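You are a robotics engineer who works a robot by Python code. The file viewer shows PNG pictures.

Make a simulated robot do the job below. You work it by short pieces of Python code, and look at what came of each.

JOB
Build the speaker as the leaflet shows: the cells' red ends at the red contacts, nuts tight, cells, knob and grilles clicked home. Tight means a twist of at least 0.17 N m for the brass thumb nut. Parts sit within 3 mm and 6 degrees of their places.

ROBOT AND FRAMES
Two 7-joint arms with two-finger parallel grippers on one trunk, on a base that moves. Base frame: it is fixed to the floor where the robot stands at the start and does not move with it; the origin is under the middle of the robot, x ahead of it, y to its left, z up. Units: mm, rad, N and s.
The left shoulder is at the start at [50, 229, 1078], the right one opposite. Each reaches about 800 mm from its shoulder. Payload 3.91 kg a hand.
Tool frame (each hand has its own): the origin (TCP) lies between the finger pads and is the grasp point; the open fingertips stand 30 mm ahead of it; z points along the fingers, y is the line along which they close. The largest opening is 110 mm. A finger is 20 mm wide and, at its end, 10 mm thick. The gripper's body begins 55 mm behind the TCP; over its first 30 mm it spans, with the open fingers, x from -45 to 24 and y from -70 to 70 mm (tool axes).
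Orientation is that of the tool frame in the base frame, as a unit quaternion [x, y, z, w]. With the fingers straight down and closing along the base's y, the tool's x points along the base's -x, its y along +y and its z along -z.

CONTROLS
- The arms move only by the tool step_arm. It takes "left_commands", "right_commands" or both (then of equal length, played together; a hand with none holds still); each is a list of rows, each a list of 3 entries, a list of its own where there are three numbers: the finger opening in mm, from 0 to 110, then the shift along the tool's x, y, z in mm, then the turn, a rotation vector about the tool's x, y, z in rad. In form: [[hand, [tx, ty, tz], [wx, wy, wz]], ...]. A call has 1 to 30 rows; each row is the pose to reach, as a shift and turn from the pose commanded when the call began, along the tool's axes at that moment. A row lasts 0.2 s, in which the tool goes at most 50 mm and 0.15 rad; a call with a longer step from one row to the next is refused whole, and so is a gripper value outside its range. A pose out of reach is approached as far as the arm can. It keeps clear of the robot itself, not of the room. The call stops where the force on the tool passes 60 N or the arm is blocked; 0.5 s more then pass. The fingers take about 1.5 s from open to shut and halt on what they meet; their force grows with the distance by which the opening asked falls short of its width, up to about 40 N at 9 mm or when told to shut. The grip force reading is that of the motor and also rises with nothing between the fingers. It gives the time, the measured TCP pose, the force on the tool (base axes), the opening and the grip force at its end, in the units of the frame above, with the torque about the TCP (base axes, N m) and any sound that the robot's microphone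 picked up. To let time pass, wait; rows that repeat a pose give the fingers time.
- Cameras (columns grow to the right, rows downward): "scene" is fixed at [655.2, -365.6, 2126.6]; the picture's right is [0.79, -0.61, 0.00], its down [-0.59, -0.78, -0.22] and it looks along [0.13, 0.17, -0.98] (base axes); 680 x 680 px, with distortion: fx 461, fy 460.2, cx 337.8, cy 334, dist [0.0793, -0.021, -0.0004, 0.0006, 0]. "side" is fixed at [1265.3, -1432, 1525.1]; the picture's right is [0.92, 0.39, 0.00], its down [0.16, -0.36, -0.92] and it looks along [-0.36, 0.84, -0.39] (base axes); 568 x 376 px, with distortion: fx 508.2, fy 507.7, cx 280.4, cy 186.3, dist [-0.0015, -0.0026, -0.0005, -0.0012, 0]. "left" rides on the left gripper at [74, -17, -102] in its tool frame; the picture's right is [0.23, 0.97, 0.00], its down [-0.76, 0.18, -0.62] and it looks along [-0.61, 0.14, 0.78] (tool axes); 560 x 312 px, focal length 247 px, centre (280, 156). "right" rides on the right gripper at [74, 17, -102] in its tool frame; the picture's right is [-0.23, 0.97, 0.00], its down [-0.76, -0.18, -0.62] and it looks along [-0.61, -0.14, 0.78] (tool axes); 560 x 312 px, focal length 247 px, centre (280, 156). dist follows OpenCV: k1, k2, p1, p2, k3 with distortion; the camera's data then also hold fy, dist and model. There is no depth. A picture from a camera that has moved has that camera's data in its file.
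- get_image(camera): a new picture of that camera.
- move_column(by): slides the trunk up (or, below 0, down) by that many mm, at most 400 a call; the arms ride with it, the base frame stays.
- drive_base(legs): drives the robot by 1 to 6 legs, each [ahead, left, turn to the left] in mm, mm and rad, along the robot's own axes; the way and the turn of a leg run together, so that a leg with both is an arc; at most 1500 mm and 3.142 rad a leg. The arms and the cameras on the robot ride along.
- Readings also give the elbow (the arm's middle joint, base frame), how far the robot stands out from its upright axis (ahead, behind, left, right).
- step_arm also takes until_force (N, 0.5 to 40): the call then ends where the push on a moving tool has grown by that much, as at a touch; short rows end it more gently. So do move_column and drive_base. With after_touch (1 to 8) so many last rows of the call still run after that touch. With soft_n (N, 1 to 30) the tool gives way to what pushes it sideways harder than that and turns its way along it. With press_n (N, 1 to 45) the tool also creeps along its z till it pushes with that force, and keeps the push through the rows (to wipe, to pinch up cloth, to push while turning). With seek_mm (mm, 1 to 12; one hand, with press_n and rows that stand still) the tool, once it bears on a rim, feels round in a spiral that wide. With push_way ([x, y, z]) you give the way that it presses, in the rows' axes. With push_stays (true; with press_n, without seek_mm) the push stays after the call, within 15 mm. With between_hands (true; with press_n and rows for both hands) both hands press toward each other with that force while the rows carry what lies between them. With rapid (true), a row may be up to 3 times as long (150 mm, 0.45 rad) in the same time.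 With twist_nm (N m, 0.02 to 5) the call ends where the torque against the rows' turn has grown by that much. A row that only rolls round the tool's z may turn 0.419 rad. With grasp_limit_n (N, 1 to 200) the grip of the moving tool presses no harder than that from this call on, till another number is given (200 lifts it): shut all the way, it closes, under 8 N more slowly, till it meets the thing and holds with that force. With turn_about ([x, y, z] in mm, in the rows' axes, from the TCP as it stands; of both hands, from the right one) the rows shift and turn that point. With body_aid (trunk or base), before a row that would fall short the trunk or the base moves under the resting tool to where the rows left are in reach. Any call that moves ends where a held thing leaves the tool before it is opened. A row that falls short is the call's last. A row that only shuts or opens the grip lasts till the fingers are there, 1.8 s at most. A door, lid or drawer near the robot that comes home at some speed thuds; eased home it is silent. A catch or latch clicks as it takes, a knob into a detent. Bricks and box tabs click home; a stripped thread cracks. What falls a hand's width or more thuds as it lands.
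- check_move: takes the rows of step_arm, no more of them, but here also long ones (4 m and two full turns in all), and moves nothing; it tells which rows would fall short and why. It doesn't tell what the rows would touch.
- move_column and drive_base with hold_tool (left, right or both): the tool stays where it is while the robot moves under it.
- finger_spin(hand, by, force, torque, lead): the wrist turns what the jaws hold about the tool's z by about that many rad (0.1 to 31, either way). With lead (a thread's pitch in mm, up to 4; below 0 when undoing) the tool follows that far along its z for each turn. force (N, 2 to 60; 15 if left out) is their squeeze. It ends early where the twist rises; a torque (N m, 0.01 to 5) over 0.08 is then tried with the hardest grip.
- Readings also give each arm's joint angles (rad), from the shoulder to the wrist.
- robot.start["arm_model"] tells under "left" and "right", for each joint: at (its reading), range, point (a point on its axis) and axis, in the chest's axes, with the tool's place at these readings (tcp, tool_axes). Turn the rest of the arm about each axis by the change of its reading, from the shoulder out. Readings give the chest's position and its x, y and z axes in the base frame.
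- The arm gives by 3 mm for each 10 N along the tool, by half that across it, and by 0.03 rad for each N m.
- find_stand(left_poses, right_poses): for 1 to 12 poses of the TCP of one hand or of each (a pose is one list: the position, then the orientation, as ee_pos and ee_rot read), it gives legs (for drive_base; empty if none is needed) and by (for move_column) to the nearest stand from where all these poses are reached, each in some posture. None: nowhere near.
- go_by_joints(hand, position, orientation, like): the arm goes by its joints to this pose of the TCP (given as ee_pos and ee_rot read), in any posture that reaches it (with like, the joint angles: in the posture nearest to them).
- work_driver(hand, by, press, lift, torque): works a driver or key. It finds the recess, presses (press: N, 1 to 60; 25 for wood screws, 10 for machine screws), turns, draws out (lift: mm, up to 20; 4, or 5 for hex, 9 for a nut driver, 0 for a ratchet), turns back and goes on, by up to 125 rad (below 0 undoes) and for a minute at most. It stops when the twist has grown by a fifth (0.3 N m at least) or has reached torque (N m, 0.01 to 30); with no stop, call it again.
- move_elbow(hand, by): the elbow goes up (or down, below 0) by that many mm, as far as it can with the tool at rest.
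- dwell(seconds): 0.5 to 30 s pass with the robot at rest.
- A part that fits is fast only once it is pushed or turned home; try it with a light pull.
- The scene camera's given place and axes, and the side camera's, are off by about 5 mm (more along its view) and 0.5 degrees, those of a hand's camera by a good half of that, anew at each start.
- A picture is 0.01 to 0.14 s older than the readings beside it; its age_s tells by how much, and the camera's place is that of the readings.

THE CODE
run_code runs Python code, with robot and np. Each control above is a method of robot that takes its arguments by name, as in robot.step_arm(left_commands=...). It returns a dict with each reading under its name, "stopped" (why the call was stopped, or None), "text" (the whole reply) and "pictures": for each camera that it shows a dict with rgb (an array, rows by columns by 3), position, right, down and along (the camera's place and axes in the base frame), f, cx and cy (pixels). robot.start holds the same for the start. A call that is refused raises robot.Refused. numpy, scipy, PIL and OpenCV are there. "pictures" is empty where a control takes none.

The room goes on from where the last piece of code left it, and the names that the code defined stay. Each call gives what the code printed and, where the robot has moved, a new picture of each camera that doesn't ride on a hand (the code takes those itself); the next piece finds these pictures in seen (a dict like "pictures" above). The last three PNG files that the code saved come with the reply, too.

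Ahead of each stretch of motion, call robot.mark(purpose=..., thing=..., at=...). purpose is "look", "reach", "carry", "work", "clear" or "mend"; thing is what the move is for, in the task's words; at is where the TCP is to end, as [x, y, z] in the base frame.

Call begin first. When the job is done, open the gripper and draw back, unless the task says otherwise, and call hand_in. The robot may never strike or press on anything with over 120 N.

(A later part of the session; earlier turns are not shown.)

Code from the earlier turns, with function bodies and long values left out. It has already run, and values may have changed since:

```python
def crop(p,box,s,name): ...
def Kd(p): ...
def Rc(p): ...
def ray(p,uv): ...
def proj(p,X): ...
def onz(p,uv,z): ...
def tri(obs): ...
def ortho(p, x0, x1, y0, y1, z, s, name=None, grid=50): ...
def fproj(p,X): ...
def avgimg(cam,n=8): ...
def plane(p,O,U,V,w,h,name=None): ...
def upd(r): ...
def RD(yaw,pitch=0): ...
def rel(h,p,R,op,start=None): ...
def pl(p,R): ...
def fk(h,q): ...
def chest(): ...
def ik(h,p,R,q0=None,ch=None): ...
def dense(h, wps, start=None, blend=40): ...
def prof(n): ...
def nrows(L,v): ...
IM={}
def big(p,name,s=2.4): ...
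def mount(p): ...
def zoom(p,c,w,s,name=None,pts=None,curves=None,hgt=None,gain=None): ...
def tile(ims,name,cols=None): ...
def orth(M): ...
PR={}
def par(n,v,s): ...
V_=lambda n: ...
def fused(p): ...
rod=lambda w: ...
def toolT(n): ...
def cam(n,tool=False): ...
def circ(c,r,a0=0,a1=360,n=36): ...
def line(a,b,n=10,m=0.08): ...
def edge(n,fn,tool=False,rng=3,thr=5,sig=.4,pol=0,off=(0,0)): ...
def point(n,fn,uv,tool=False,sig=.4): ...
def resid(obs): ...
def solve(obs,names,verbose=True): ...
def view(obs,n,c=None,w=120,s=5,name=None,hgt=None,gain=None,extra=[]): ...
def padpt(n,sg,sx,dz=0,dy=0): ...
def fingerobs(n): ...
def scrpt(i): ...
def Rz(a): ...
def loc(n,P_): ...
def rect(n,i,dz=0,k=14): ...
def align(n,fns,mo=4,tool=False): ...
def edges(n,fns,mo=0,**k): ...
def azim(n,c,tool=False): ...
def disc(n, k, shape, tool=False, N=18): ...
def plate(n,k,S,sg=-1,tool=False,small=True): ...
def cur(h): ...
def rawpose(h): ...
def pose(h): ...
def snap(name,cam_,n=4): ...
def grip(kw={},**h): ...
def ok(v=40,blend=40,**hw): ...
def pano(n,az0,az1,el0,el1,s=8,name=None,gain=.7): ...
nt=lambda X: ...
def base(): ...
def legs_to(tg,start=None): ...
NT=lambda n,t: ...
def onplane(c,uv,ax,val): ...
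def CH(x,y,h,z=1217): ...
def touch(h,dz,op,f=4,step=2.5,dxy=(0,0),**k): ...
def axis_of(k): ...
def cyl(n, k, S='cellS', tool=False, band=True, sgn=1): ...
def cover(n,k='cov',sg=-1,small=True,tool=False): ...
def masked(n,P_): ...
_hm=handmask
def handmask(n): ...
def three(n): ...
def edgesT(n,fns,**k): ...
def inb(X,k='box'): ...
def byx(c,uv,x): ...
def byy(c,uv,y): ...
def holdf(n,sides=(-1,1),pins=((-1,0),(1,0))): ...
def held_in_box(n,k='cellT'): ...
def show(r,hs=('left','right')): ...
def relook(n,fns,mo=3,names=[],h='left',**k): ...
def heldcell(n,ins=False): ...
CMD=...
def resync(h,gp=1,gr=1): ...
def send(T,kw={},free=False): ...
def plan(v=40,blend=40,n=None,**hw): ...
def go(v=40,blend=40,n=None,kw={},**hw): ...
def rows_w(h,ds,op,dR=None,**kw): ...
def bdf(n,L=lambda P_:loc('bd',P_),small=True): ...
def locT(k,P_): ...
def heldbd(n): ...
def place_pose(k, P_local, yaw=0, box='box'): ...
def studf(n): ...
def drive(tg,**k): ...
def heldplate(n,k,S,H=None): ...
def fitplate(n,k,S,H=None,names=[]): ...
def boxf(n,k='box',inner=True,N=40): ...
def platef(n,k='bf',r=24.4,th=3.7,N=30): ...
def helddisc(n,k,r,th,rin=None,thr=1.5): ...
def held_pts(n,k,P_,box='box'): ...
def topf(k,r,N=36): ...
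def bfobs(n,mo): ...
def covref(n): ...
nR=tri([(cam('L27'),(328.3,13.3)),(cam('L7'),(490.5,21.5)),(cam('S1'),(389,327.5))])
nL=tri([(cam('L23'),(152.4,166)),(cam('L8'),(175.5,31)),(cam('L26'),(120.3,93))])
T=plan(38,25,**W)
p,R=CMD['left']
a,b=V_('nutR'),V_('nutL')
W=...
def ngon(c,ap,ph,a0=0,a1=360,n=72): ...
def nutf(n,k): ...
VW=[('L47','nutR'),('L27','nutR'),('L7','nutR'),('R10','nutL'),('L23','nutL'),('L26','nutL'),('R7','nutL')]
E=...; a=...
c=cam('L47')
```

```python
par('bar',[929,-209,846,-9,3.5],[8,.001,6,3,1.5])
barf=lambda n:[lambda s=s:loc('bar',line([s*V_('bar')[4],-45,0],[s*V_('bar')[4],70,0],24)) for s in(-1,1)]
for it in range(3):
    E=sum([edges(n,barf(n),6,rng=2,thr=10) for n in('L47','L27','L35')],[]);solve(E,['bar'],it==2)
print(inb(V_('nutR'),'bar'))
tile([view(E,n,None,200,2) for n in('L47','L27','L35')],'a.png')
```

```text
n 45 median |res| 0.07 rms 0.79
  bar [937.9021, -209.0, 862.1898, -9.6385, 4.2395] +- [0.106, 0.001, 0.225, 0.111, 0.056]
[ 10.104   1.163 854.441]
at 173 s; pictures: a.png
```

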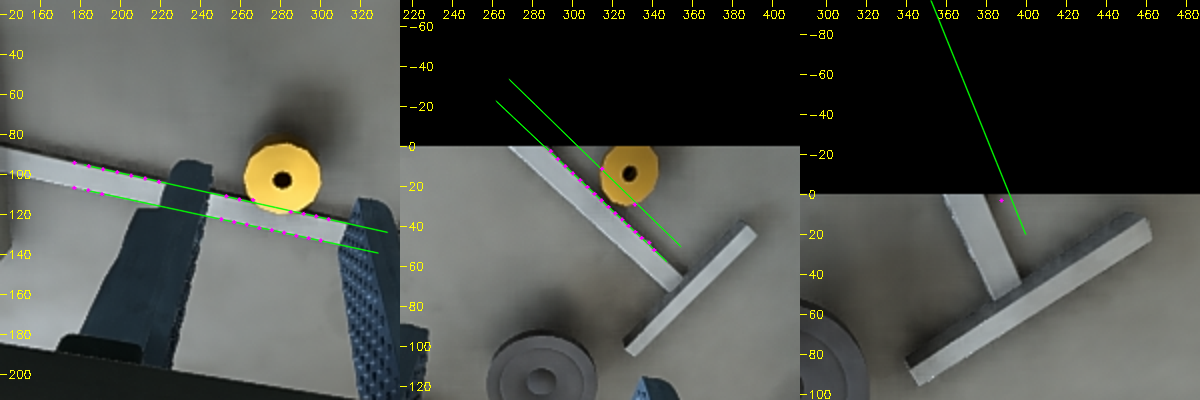

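```python
par('bar',[926.6,-209,843,-9.6,4.8],[8,.001,6,3,1.5])
for it in range(3):
    E=sum([edges(n,barf(n),0,rng=2.5,thr=10) for n in('L47','L27','L35')],[]);solve(E,['bar'],it==2)
print(inb(V_('nutR'),'bar'))
tile([view(E,n,c_,130,3,hgt=90) for n,c_ in(('L47',(270,110)),('L27',(320,45)),('L35',(385,45)))],'a.png')
```

```text
n 72 median |res| 0.13 rms 0.51
  bar [926.9859, -209.0, 843.6439, -9.6904, 4.8808] +- [0.059, 0.001, 0.173, 0.104, 0.043]
[ 20.863   3.009 854.441]
at 173 s; pictures: a.png
```

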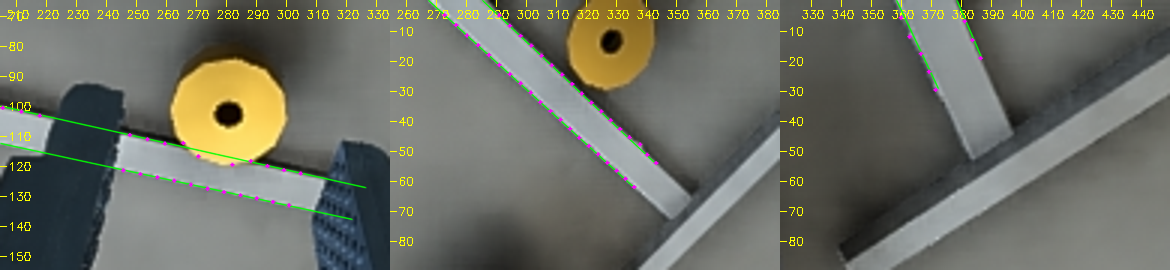

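```python
resync('left',.6,.3);resync('right',.6,.3);a,b=V_('nutR'),V_('nutL')
go(v=12,left=[([a[0],a[1],876.3],RD(163),36)],right=[([b[0],b[1],875.5],RD(164.6),36)])
par('nT_left',[0,0,22,0,0,0],[4,4,3,.01,.01,15]);par('nT_right',[0,0,22,0,0,0],[4,4,3,.01,.01,15])
def heldnut(n,mo=4):
    h=IM[n]['cam'];k='nT_'+h;IM[n].pop('held',None);IM[n].pop('mask',None)
    for it in range(3):
        E=edges(n,[lambda:locT(k,ngon([0,0,0],12.18,0)),lambda:locT(k,circ([0,0,0],2.97,n=13))],mo if it<2 else 0,tool=True,rng=1.5,thr=10);solve(E,[k],it==2)
    IM[n].pop('mask');masked(n,locT(k,np.r_[circ([0,0,0],12.7),circ([0,0,-8],12.7)]));return E
snap('L48','left',6);snap('R11','right',6)
E=heldnut('L48')+heldnut('R11')
tile([view(E,n,(280,115),120,4) for n in('L48','R11')],'a.png')
```

```text
t 175.3 stopped: None
  left [ 947.8 -211.5  875.2] yaw 163.05 z [0.001 0.003] F [0.1, -1.0, -0.4] T [0.0, 0.01, 0.03] op 36.1 g 0.2 q [1.309, 1.895, -2.023, 2.328, -2.033, 1.019, -2.37]
  right [858.7 407.2 876.1] yaw 164.36 z [0.    0.001] F [-1.8, 0.1, 0.1] T [0.04, -0.02, -0.02] op 35.8 g 0.1 q [1.429, 0.138, -1.895, 0.869, -1.454, 1.218, -2.658]
n 85 median |res| 0.12 rms 0.12
  nT_left [-0.475, -1.2173, 23.0036, -0.0, 0.0, 0.5631] +- [0.167, 0.049, 0.283, 0.01, 0.01, 1.331]
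n 85 median |res| 0.10 rms 0.10
  nT_right [0.1207, -0.1126, 23.1878, 0.0, -0.0001, 0.6194] +- [0.19, 0.058, 0.318, 0.01, 0.01, 1.42]
at 175 s; pictures: scene, side, a.png
```

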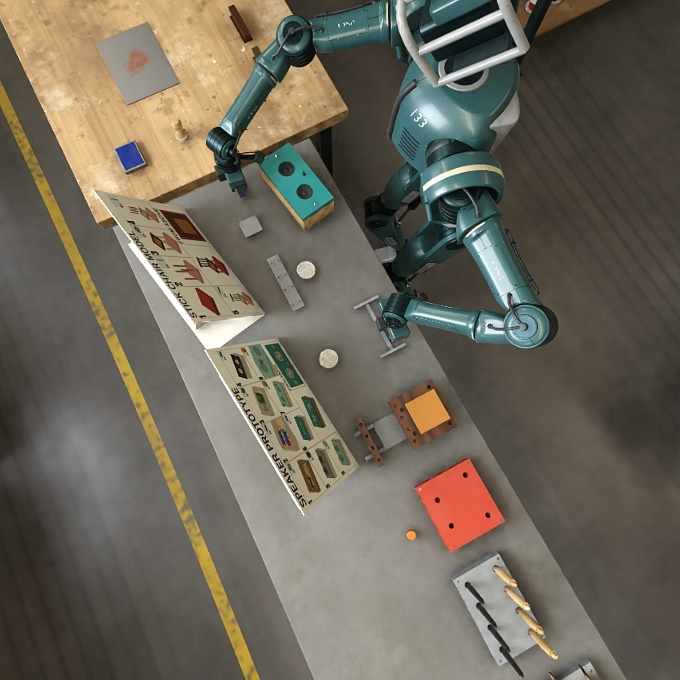

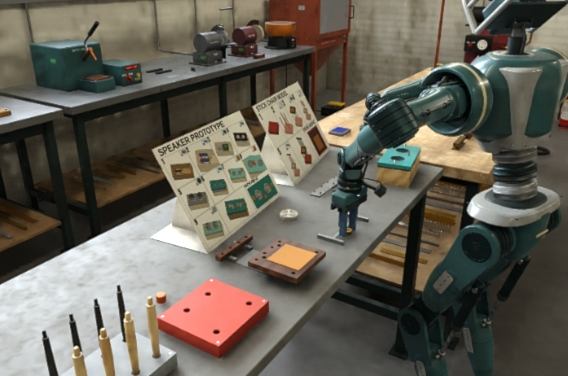

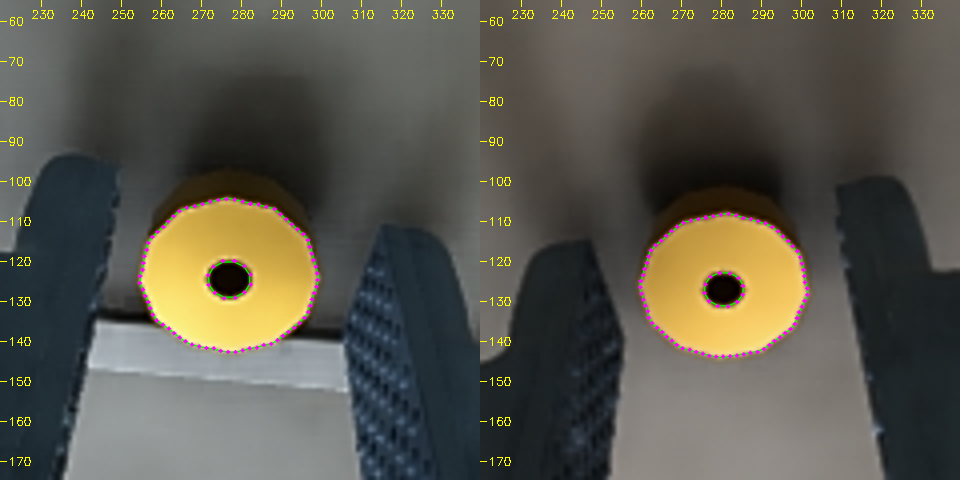

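```python
par('cv',[991.7,296.3,916.2,-.1,110,55],[3,3,1,1,.01,.01])
def cvf(n,k='cv',holes=(-45,45),N=30):
    cl=inb(cam(n)['position'],k);fs=[lambda i=i:rect(k,i,0,N) for i in range(4)]
    for y in holes:
        a=np.degrees(np.arctan2(y-cl[1],-cl[0]));fs+=[lambda y=y,a=a:loc(k,circ([0,y,-.5],24.35,a+105,a+255,16))]
    return fs
for it in range(2):
    E46=edges('L46',cvf('L46'),2,rng=1.5)
    for k in('stA','stB'):E46+=edges('L46',[lambda k=k:circ(V_(k),1.9,n=11)],3,rng=1.5)
    for k in('stA','stB'):PR[k]['s'][2]=.2
    solve(E46,['cv','p_L46','stA','stB'],2*it)
stA,stB=inb(V_('stA'),'cv'),inb(V_('stB'),'cv');print(stA,stB)
grip(left=10,right=10)
robot.mark(purpose='carry',thing='first thumb nut',at=[*V_('stA')[:2],965])
pl_,Rl=CMD['left'];pr,Rr=CMD['right'];s=V_('stA')
W=dict(left=[(pl_+[0,0,40],Rl,10),([910,-130,935],RD(185),10)],right=[(pr+[0,0,110],Rr,10),([s[0],s[1],995],RD(170),10),([s[0],s[1],970],RD(170),10)])
if ok(v=32,blend=40,**W):
    go(v=32,blend=40,**W)
    snap('R12','right',8);ET=heldnut('R12');E=relook('R12',cvf,mo=3,thr=5)
    print(held_pts('R12','nT_right',[(0,0,-13.5)],'cv'))
    view(E+ET,'R12',(320,110),400,3,'a.png',hgt=200)
```

```text
n 64 median |res| 0.12 rms 0.46
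  cv [991.2122, 296.3117, 916.5159, -0.1783, 110.0001, 55.0001] +- [0.386, 0.401, 0.371, 0.071, 0.01, 0.01]
  p_L46 [-0.0512, 0.2028, -0.1156, 0.0001, 0.0001, 0.0] +- [0.382, 0.382, 0.358, 0.001, 0.001, 0.001]
  stA [992.9941, 388.4824, 928.4797] +- [0.517, 0.679, 0.199]
  stB [991.4022, 198.4412, 928.5366] +- [0.481, 0.578, 0.199]
[  1.495  92.176 928.48 ] [  0.495 -97.869 928.537]
t 176.1 stopped: None
  left [ 947.8 -211.4  875.2] yaw 163.05 z [0.001 0.003] F [-0.1, 0.7, 0.6] T [0.03, -0.01, -0.02] op 22.2 g 39.6 q [1.309, 1.895, -2.023, 2.328, -2.033, 1.019, -2.37]
  right [858.8 406.9 875.9] yaw 164.41 z [0. 0.] F [0.2, 1.0, 0.2] T [0.03, -0.02, 0.01] op 23.7 g 40.6 q [1.429, 0.138, -1.895, 0.871, -1.454, 1.218, -2.658]
  * left_mean force [0.05, -0.22, 0.14]
  * right_mean force [-0.27, -0.11, 0.09]
12 rows; every row is in reach
t 178.9 stopped: None
  left [ 910.8 -130.3  935.9] yaw -174.99 z [ 0.    -0.003] F [-0.1, 0.8, -0.6] T [0.03, 0.0, 0.02] op 22.1 g 40.1 q [1.426, 1.665, -1.82, 2.356, -1.847, 1.29, -1.801]
  right [994.7 389.9 970.2] yaw 170.06 z [0.006 0.001] F [-1.1, 0.9, -0.2] T [0.01, 0.01, 0.01] op 23.7 g 39.6 q [1.686, 0.583, -1.906, 1.758, -1.522, 1.292, -2.34]
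n 52 median |res| 0.04 rms 0.09
  nT_right [0.0669, -0.0767, 22.9499, -0.0, 0.0, 1.3033] +- [0.265, 0.09, 0.445, 0.01, 0.01, 1.937]
n 33 median |res| 0.10 rms 1.11
  p_R12 [-0.7036, 0.5528, -0.6308, 0.0004, -0.0, 0.0002] +- [0.098, 0.377, 0.201, 0.001, 0.001, 0.001]
[[  1.905  94.022 933.462]]
at 179 s; pictures: scene, side, a.png
```

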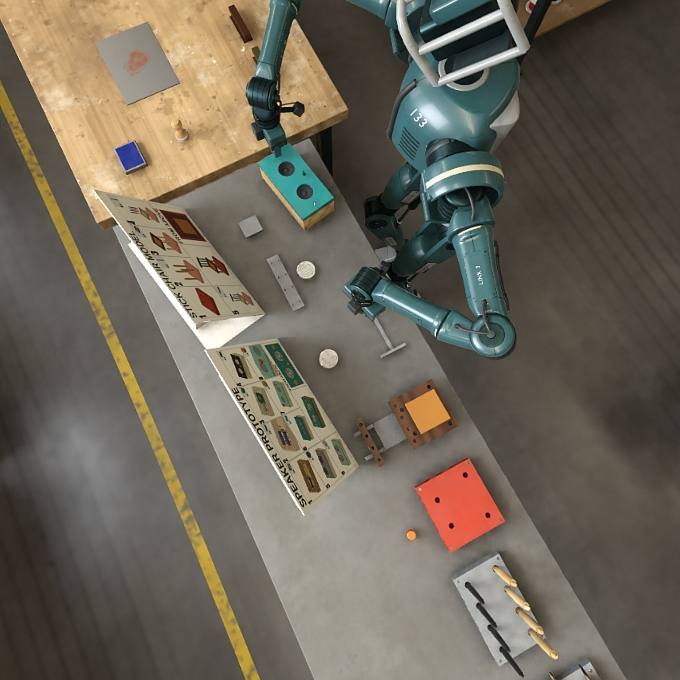

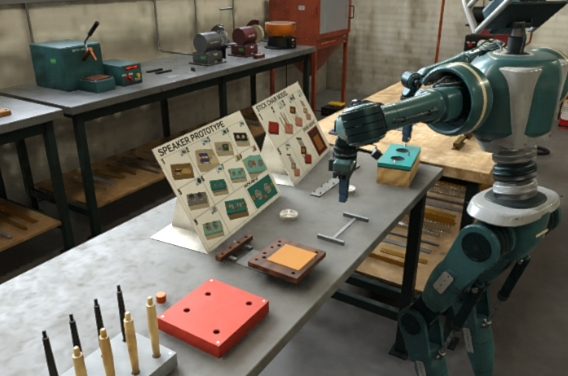

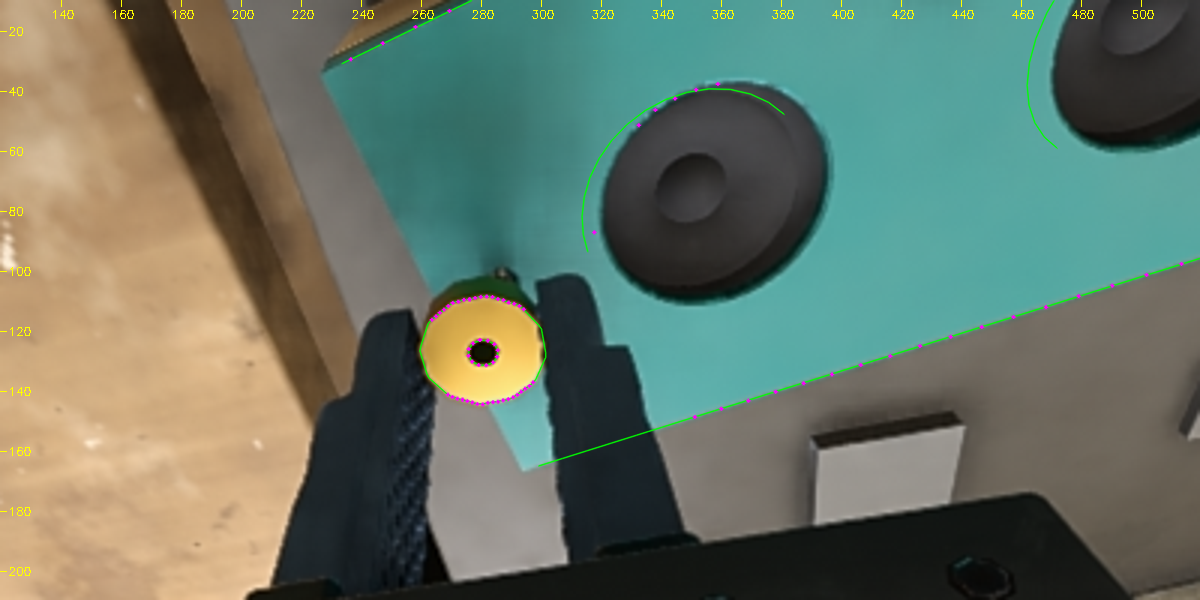

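```python
par('cv',[991.5,292.5,916.2,-.1,110,55],[3,3,1,1,.01,.01])
for n in('L46','R12'):PR['p_'+n]['v']=np.zeros(6)
for it in range(3):
    E=edges('L46',cvf('L46'),6 if it==0 else 0,rng=2)+edges('R12',cvf('R12'),6 if it==0 else 0,rng=2)
    solve(E,['cv','p_L46','p_R12'],2*(it==2))
par('stA',loc('cv',[0,94,12.3]),[2,2,.3]);par('stB',loc('cv',[0,-94,12.3]),[2,2,.3]);par('shaft',loc('cv',[30,0,14.5]),[2,2,.5])
for it in range(2):
    E2=sum([edges('L46',[lambda k=k:circ(V_(k),1.9,n=11)],3,rng=1.5) for k in('stA','stB','shaft')],[]);solve(E2,['stA','stB','shaft'],it)
stA,stB=inb(V_('stA'),'cv'),inb(V_('stB'),'cv');print(stA,stB,inb(V_('shaft'),'cv'))
print(held_pts('R12','nT_right',[(0,0,-13.5)],'cv'))
tile([view(E+E2,'L46',(280,110),560,2,hgt=220),view(E,'R12',(320,80),280,4,hgt=130,extra=[loc('cv',circ([0,94,0],4.4)),loc('cv',circ([*stA[:2],0],3))])],'a.png',1)
```

```text
n 182 median |res| 0.13 rms 0.29
  cv [991.5313, 291.123, 917.0302, -0.1775, 110.0011, 55.0014] +- [0.287, 0.287, 0.279, 0.049, 0.01, 0.01]
  p_L46 [0.3374, 0.5152, 0.3324, -0.0002, 0.0006, 0.0001] +- [0.287, 0.287, 0.279, 0.001, 0.001, 0.001]
  p_R12 [-0.338, -0.4907, -0.4652, -0.0003, 0.0005, -0.0002] +- [0.288, 0.287, 0.281, 0.001, 0.001, 0.001]
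n 33 median |res| 0.26 rms 0.32
  stA [992.5879, 385.0566, 929.3584] +- [0.218, 0.22, 0.296]
  stB [992.0406, 198.9301, 929.2983] +- [0.228, 0.33, 0.295]
  shaft [1021.1568, 291.8157, 931.4197] +- [0.218, 0.134, 0.494]
[  0.766  93.936 929.358] [  0.795 -92.191 929.298] [ 29.623   0.784 931.42 ]
[[  1.921  98.145 933.628]]
at 179 s; pictures: a.png
```

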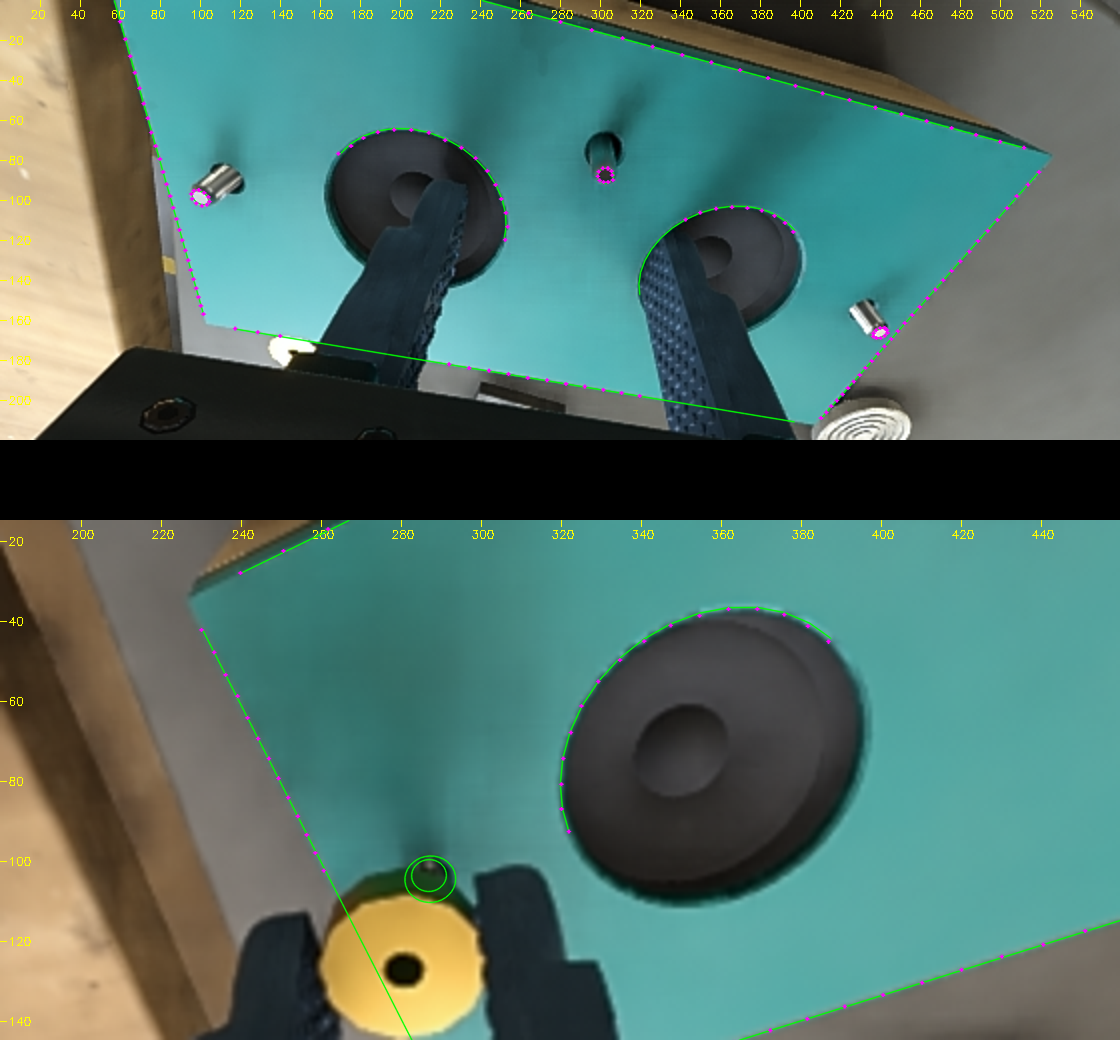

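```python
stA=np.array([.3,94.65]);stB=np.array([.3,-93.25])
rows_w('right',[(-.8,-1.8,-1),(-1.5,-3.3,-2),(-1.5,-3.3,-2.8)],10)
snap('R13','right',8);ET=heldnut('R13');E=relook('R13',cvf,mo=3,thr=5)
print(held_pts('R13','nT_right',[(0,0,-13.5)],'cv'))
```

```text
t 179.7 stopped: None
  right [992.8 385.3 968.5] yaw 170.07 z [0.004 0.002] F [0.0, 0.0, -0.3] T [-0.01, 0.02, -0.03] op 23.7 g 40.2 q [1.681, 0.572, -1.906, 1.756, -1.527, 1.288, -2.33]
n 52 median |res| 0.01 rms 0.10
  nT_right [0.1387, -0.0653, 22.8124, -0.0, -0.0, 0.8416] +- [0.266, 0.091, 0.447, 0.01, 0.01, 1.935]
n 70 median |res| 0.15 rms 0.29
  p_R13 [-0.1746, 0.3507, -0.2947, -0.0003, 0.0008, -0.0006] +- [0.085, 0.073, 0.118, 0.001, 0.001, 0.001]
[[  0.618  94.636 931.812]]
at 180 s; pictures: scene, side
```

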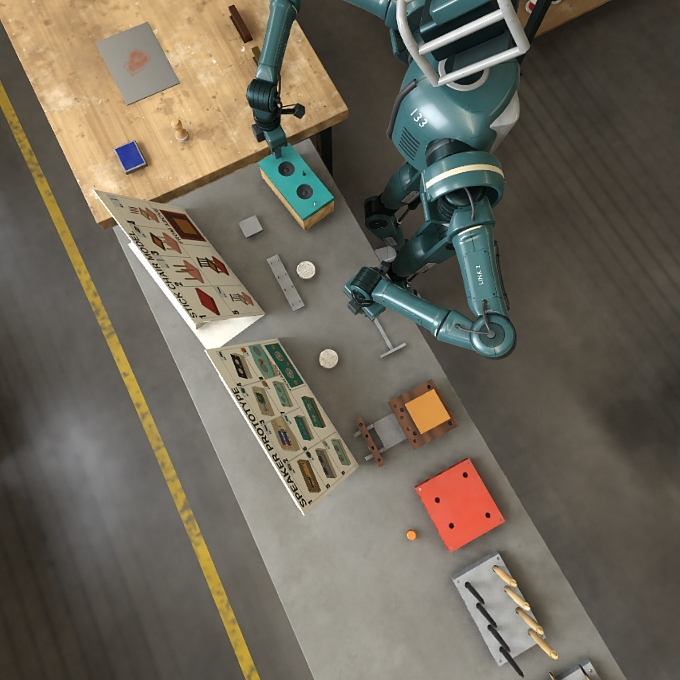

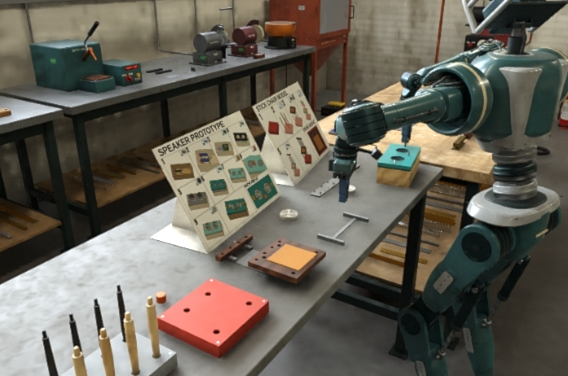

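```python
r=rows_w('right',[(-.15,0,-z) for z in(1.5,3,4.5,6,7.5,9,10.5,12,14)],10,until_force=4)
snap('R14','right',8);ET=heldnut('R14');E=relook('R14',cvf,mo=3,thr=5)
print(held_pts('R14','nT_right',[(0,0,-13.5)],'cv'))
view([],'R14',(290,115),120,5,'a.png')
```

```text
t 182.2 stopped: stopped in row 9 (right hand): the force on the tool changed by as much as was asked; the commanded pose now lies on the row's line, as far along as the tool got
  right [992.1 386.2 958.3] yaw 170.07 z [0.006 0.001] F [0.6, 0.5, -0.2] T [0.01, 0.0, -0.02] op 23.7 g 39.9 q [1.662, 0.567, -1.913, 1.745, -1.541, 1.274, -2.332]
n 52 median |res| 0.12 rms 0.11
  nT_right [0.4409, -0.0084, 22.3958, -0.0, -0.0, 0.9315] +- [0.263, 0.091, 0.444, 0.01, 0.01, 1.936]
n 69 median |res| 0.16 rms 0.31
  p_R14 [0.71, -0.6557, -0.3515, -0.0009, 0.0008, -0.0011] +- [0.074, 0.068, 0.11, 0.001, 0.001, 0.001]
[[  0.52   94.608 922.393]]
at 182 s; pictures: scene, side, a.png
```

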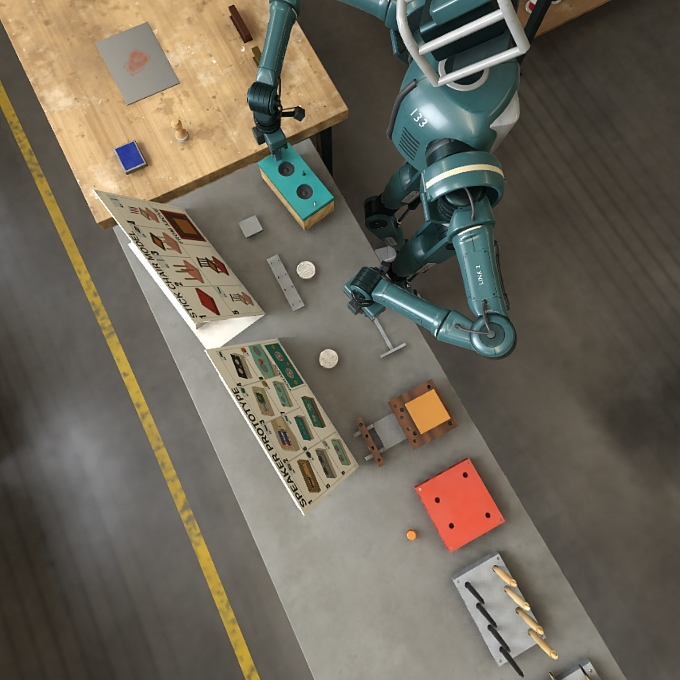

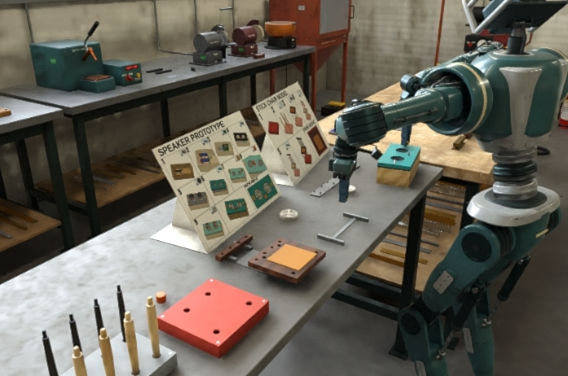

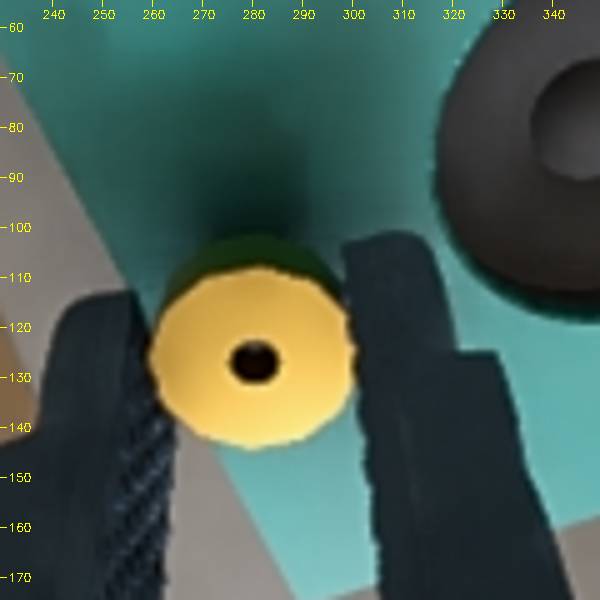

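```python
robot.mark(purpose='work',thing='first thumb nut',at=[992.3,385.8,952.5])
def twist(h,ang,op,step=.4,**kw):
    n=int(np.ceil(abs(ang)/step));r=upd(robot.step_arm(**{h+'_commands':[[op,[0,0,0],[0,0,ang*(i+1)/n]] for i in range(n)]},**kw));resync(h);show(r,(h,));return r
r=twist('right',4.4,10,press_n=4,twist_nm=.15)
def nutlook(n,h='right'):
    snap(n,h,8);heldnut(n,6)
    PR['cv']['m']=V_('cv').copy();PR['cv']['s']=np.array([2,2,.05,1.5,.01,.01])
    for it in range(3):
        E=edges(n,cvf(n),6 if it==0 else 0,rng=2.5 if it<2 else 1.6);solve(E,['cv','p_'+n],it==2)
    q=held_pts(n,'nT_'+h,[(0,0,0)],'cv')[0];print('nut top',q,'above cover',q[2]-V_('cv')[2])
    view(E,n,(280,110),400,2,'a.png',hgt=200)
nutlook('R15')
```

```text
t 185.1 stopped: None
  right [992.9 385.5 957.2] yaw -81.64 z [0.002 0.004] F [2.9, 3.3, 2.2] T [0.03, 0.0, 0.07] op 23.7 g 39.7 q [1.585, 0.586, -1.817, 1.749, -1.604, 1.339, 2.068]
n 47 median |res| 0.15 rms 0.34
  nT_right [-0.8624, -0.3213, 24.5435, 0.0, 0.0, 0.7428] +- [0.31, 0.099, 0.534, 0.01, 0.01, 2.281]
n 45 median |res| 0.09 rms 0.10
  cv [992.6346, 295.4306, 917.0361, 0.1222, 110.0012, 55.0022] +- [0.422, 0.401, 0.05, 0.102, 0.01, 0.01]
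nut top [ -0.197  88.783 932.91 ] above cover 15.873792772011711
at 185 s; pictures: scene, side, a.png
```

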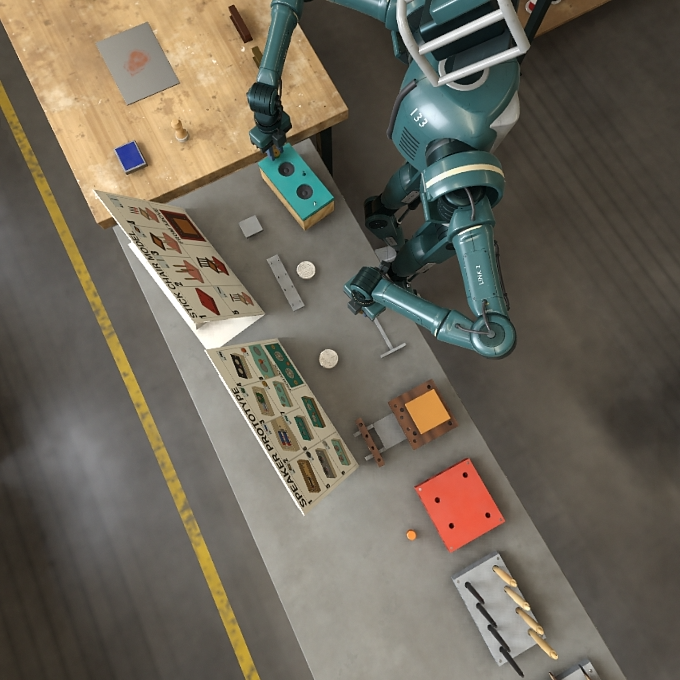

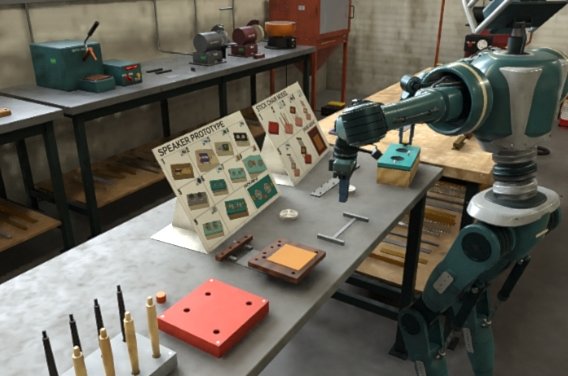

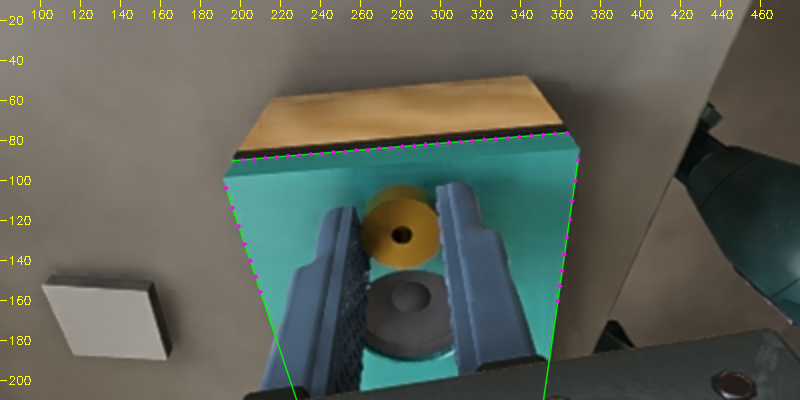

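```python
par('cv',[991.8,291.1,917.03,-.1,110,55],[3,3,1,1,.01,.01])
def cvf(n,k='cv',holes=(-45,45),N=30):
    cl=inb(cam(n)['position'],k);vis=[cl[1]>110,cl[0]<-55,cl[1]<-110,cl[0]>55]
    fs=[lambda i=i:rect(k,i,0,N) for i in range(4)]+[lambda i=i:rect(k,i,-12,N) for i in range(4) if vis[i]]
    for y in holes:
        a=np.degrees(np.arctan2(y-cl[1],-cl[0]));fs+=[lambda y=y,a=a:loc(k,circ([0,y,-.5],24.35,a+105,a+255,16))]
    return fs
r=upd(robot.finger_spin(hand='right',by=31,force=15,torque=.25,lead=1));resync('right');show(r,('right',))
nutlook('R16')
```

```text
t 252.6 stopped: the twist at the wrist rose to the torque asked for
  right [991.4 385.8 951.5] yaw 30.90 z [-0.003 -0.002] F [0.1, 0.4, 0.7] T [0.01, -0.02, -0.01] op 38.4 g 0.1 q [1.246, 0.597, -1.395, 1.744, -1.836, 1.602, 0.056]
  * right_mean force [0.08, 0.24, 0.13]
  * fingers rolled 23.51
  * strokes 10
n 80 median |res| 0.15 rms 0.27
  nT_right [-2.1408, -0.3284, 22.9802, 0.0001, 0.0003, 8.2147] +- [0.217, 0.068, 0.355, 0.01, 0.01, 1.594]
n 77 median |res| 0.24 rms 0.44
  cv [992.7491, 291.2317, 917.0299, 0.497, 109.9989, 55.0016] +- [0.409, 0.397, 0.05, 0.081, 0.01, 0.01]
nut top [  1.01   95.003 929.135] above cover 12.105220081128323
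at 253 s; pictures: scene, side, a.png
```

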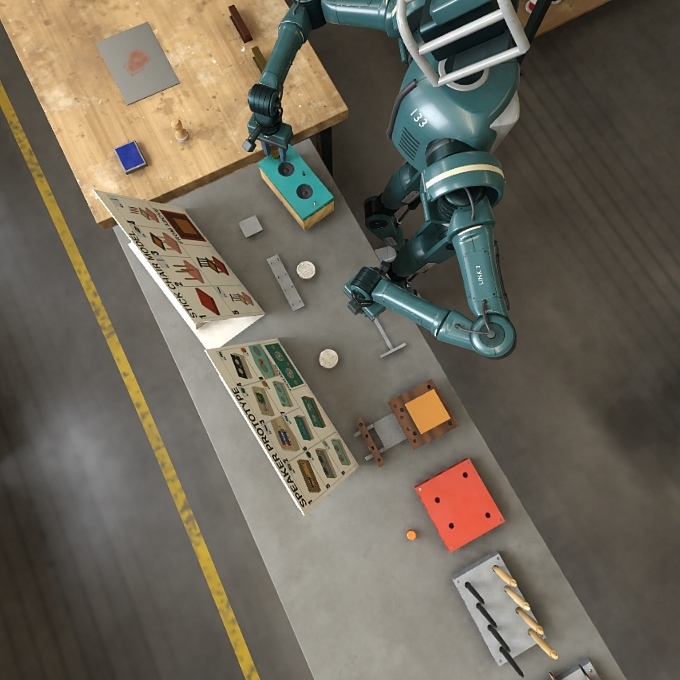

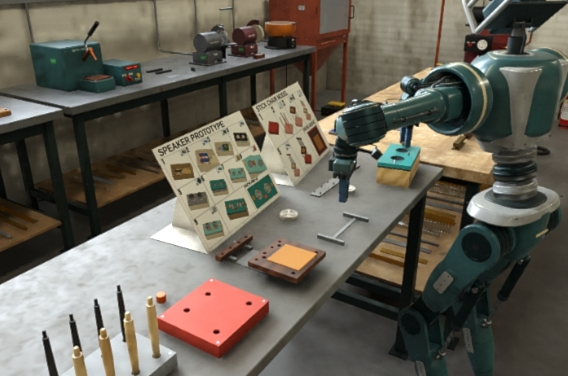

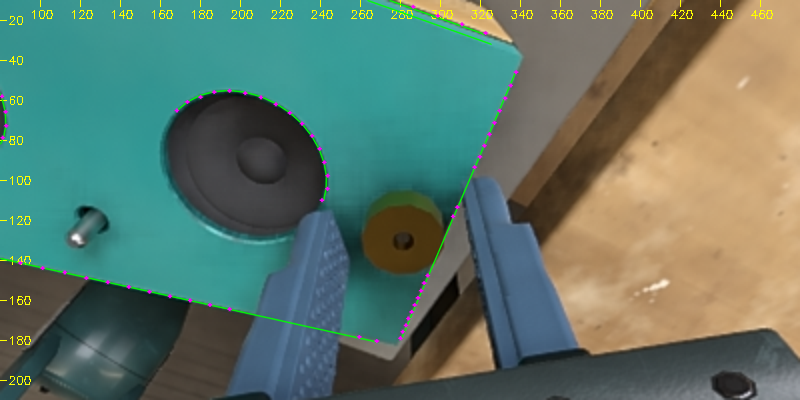

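```python
CMD['right'][1]=RD(30.9)
s=loc('cv',[.5,-93.1,0]);pl_,Rl=CMD['left'];pr,Rr=CMD['right']
W=dict(left=[([955,90,1000],RD(255),10),([s[0],s[1],997],RD(290),10)],right=[(pr+[0,0,45],Rr,38),([1010,520,1005],RD(100),60),([1020,540,1005],RD(150),68)])
T=plan(42,30,**W);print(min(np.linalg.norm(a[0]-b[0]) for a,b in zip(T['left'],T['right'])))
if ok(v=42,blend=30,**W):
    robot.mark(purpose='carry',thing='second thumb nut',at=[s[0],s[1],958])
    go(v=42,blend=30,**W)
    nutlook('L49','left')
    par('stB',loc('cv',[.5,-93.1,11.5]),[2,2,.2]);IM['L49']['mask']=_hm('L49')
    for it in range(2):E=edges('L49',[lambda:circ(V_('stB'),1.9,n=11)],2,rng=1.5);solve(E,['stB'],it) if E else 0
    print(inb(V_('stB'),'cv'))
    view(E,'L49',(280,105),70,8,'b.png',extra=[loc('cv',circ([0,-94,0],4.4))])
```

```text
342.93673584660274
21 rows; every row is in reach
t 257.3 stopped: None
  left [994.6 196.3 997.6] yaw -70.02 z [-0.002  0.002] F [-0.1, 0.3, 0.1] T [0.02, 0.02, 0.0] op 22.1 g 39.9 q [1.508, 0.421, -1.613, 2.005, -1.655, 1.532, 0.888]
  right [1019.5  537.8 1006. ] yaw 150.00 z [-0.006 -0.004] F [-0.7, 0.2, 0.2] T [0.03, -0.01, -0.05] op 68.4 g 0.1 q [1.382, 0.864, -1.375, 1.585, -1.689, 1.618, -2.435]
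n 47 median |res| 0.12 rms 0.26
  nT_left [-1.6862, 0.1855, 24.463, -0.0, 0.0001, 7.4706] +- [0.261, 0.097, 0.439, 0.01, 0.01, 2.056]
n 37 median |res| 0.13 rms 0.20
  cv [991.957, 290.7186, 917.0507, 0.049, 109.9988, 55.0042] +- [0.454, 0.431, 0.05, 0.151, 0.01, 0.01]
nut top [  2.853 -95.552 971.687] above cover 54.63652945025501
n 5 median |res| 0.13 rms 0.19
  stB [991.3847, 199.0174, 928.5456] +- [0.176, 0.264, 0.2]
[ -0.651 -91.701 928.546]
at 257 s; pictures: scene, side, a.png, b.png
```

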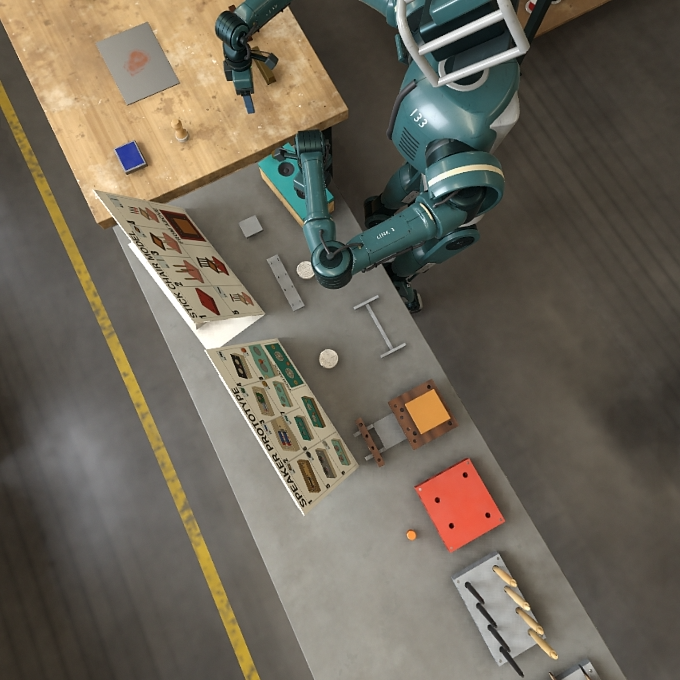

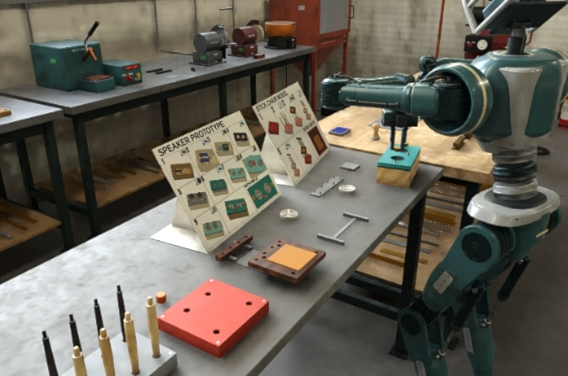

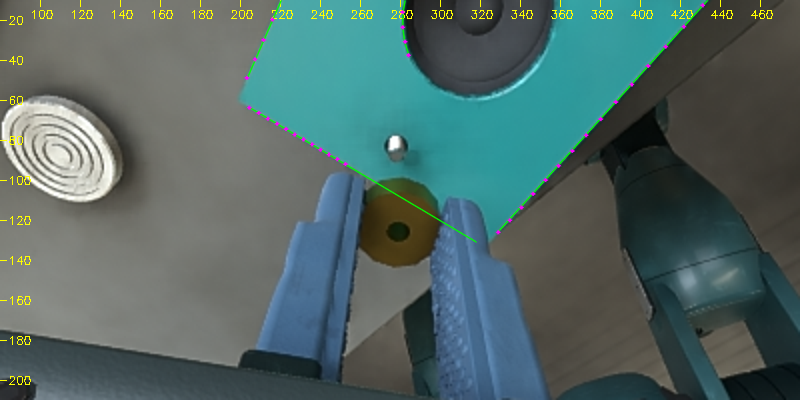

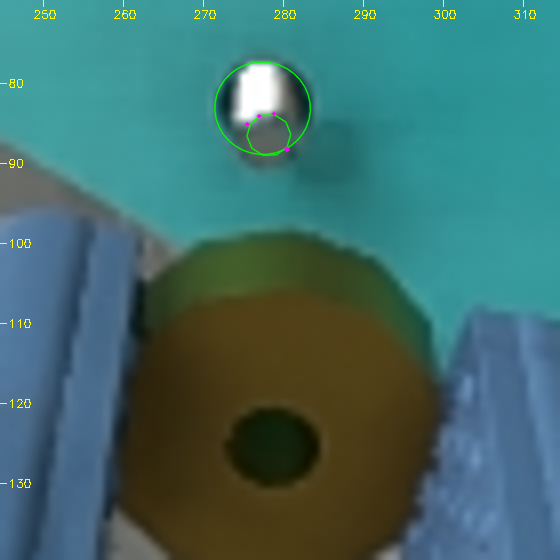

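```python
PR['nT_left']['m'][2]=23.2;PR['nT_left']['s'][2]=.2;heldnut('L49')
q=held_pts('L49','nT_left',[(0,0,-13)],'cv')[0];stB=np.array([-.2,-92.9]);d=stB-q[:2];print(q,d)
rows_w('left',[(*(.4*d),-5),(*(.9*d),-15),(*d,-23),(*d,-27.5),(*d,-29)],10)
snap('L50','left',8);ET=heldnut('L50');E=relook('L50',cvf,mo=3,thr=5)
q=held_pts('L50','nT_left',[(0,0,-13)],'cv')[0];print(q,stB-q[:2])
```

```text
n 45 median |res| 0.16 rms 0.30
  nT_left [-0.9853, 0.0467, 23.2855, 0.0, 0.0002, 11.0105] +- [0.126, 0.09, 0.193, 0.01, 0.01, 1.527]
[  2.464 -94.919 959.867] [-2.664  2.019]
t 258.6 stopped: None
  left [991.6 199.4 969.7] yaw -70.08 z [-0.002  0.001] F [0.0, -0.2, -0.1] T [0.0, 0.02, -0.02] op 22.1 g 40.2 q [1.461, 0.412, -1.655, 1.976, -1.717, 1.494, 0.873]
n 49 median |res| 0.20 rms 0.30
  nT_left [-1.0288, 0.0559, 23.3125, 0.0001, 0.0003, 4.1276] +- [0.123, 0.084, 0.192, 0.01, 0.01, 1.371]
n 37 median |res| 0.22 rms 0.38
  p_L50 [0.1917, -0.1257, -1.1549, 0.0, 0.0002, -0.0004] +- [0.086, 0.145, 0.156, 0.001, 0.001, 0.001]
[ -0.022 -92.065 932.167] [-0.178 -0.835]
at 259 s; pictures: scene, side
```

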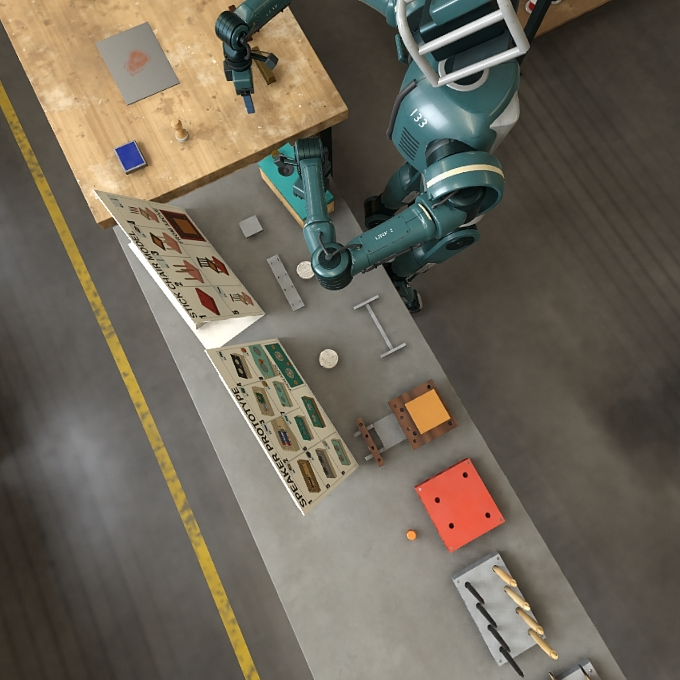

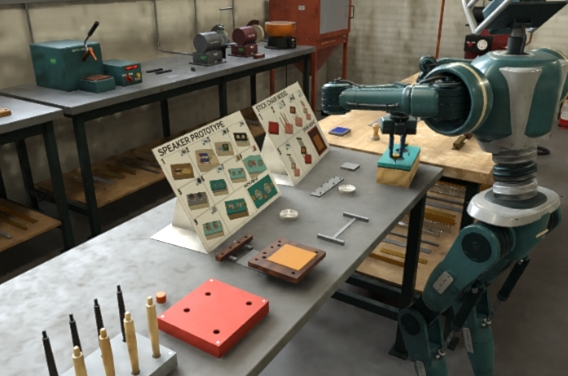

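```python
r=rows_w('left',[(-.1,-.6,-z) for z in(1,2.5,4,5.5,7,8.5,10,12,14,15.5)],10,until_force=4)
z=pose('left')[0][2]
if z<961:
    robot.mark(purpose='work',thing='second thumb nut',at=[991.8,198,952])
    r=twist('left',3.6,10,press_n=4,twist_nm=.15,turn_about=[-1,0,0])
nutlook('L51','left')
```

```text
t 260.9 stopped: stopped in row 9 (left hand): the force on the tool changed by as much as was asked; the commanded pose now lies on the row's line, as far along as the tool got
  left [991.3 197.8 958.3] yaw -70.11 z [-0.001  0.003] F [0.4, 0.9, 1.2] T [0.03, -0.02, 0.02] op 22.1 g 40.1 q [1.442, 0.415, -1.67, 1.972, -1.742, 1.478, 0.869]
t 263.4 stopped: None
  left [991.5 196.1 958.2] yaw 83.41 z [-0.002  0.   ] F [-0.2, 1.7, 1.8] T [0.1, -0.15, -0.03] op 22.1 g 40.0 q [1.55, 0.401, -1.785, 1.976, -1.679, 1.375, -2.717]
n 49 median |res| 0.12 rms 0.21
  nT_left [-0.9944, -0.0199, 23.1478, -0.0, -0.0001, 6.5766] +- [0.114, 0.076, 0.181, 0.01, 0.01, 1.962]
n 73 median |res| 0.32 rms 0.39
  cv [991.7322, 290.5109, 917.0661, -0.0053, 109.999, 55.0051] +- [0.418, 0.4, 0.05, 0.091, 0.01, 0.01]
nut top [ -0.114 -93.09  933.756] above cover 16.689564980181785
at 263 s; pictures: scene, side, a.png
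```

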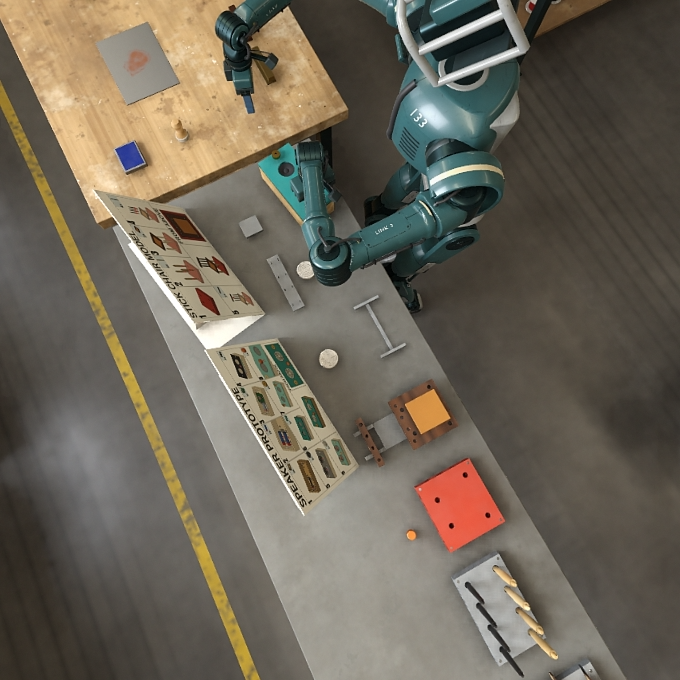

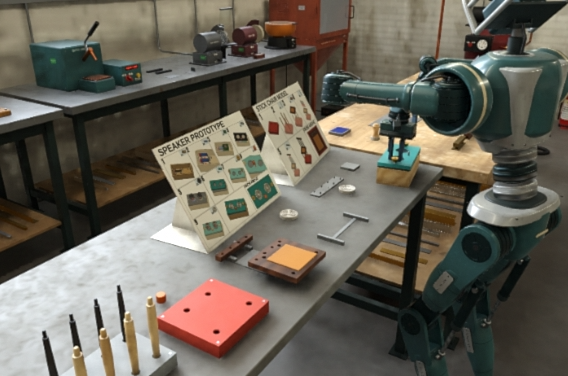

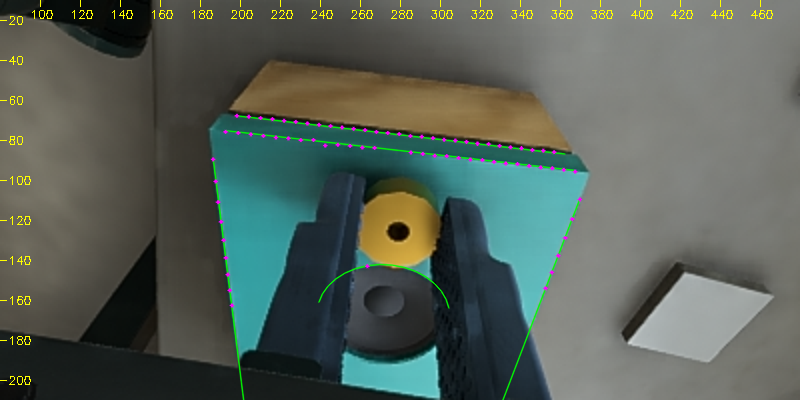

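```python
r=upd(robot.finger_spin(hand='left',by=31,force=15,torque=.26,lead=1));resync('left');show(r,('left',))
PR['nT_left']['s'][2]=3
nutlook('L52','left')
```

```text
t 323.2 stopped: None
  left [991.5 196.  955.4] yaw 97.75 z [-0.004  0.001] F [0.2, -0.6, 0.1] T [0.0, 0.0, 0.01] op 35.5 g 0.0 q [1.426, 0.417, -1.665, 1.974, -1.756, 1.484, -2.482]
  * left_mean force [0.17, -0.1, -0.2]
  * fingers rolled 21.729
  * strokes 9
n 85 median |res| 0.09 rms 0.20
  nT_left [-0.3461, -0.0066, 23.6759, -0.0, 0.0001, 17.5818] +- [0.183, 0.055, 0.311, 0.01, 0.01, 1.338]
n 64 median |res| 0.49 rms 0.71
  cv [991.6474, 290.006, 917.0688, -0.9477, 109.9999, 55.0044] +- [0.42, 0.405, 0.05, 0.099, 0.01, 0.01]
nut top [  1.068 -92.703 931.22 ] above cover 14.151288299999123
at 323 s; pictures: scene, side, a.png
```

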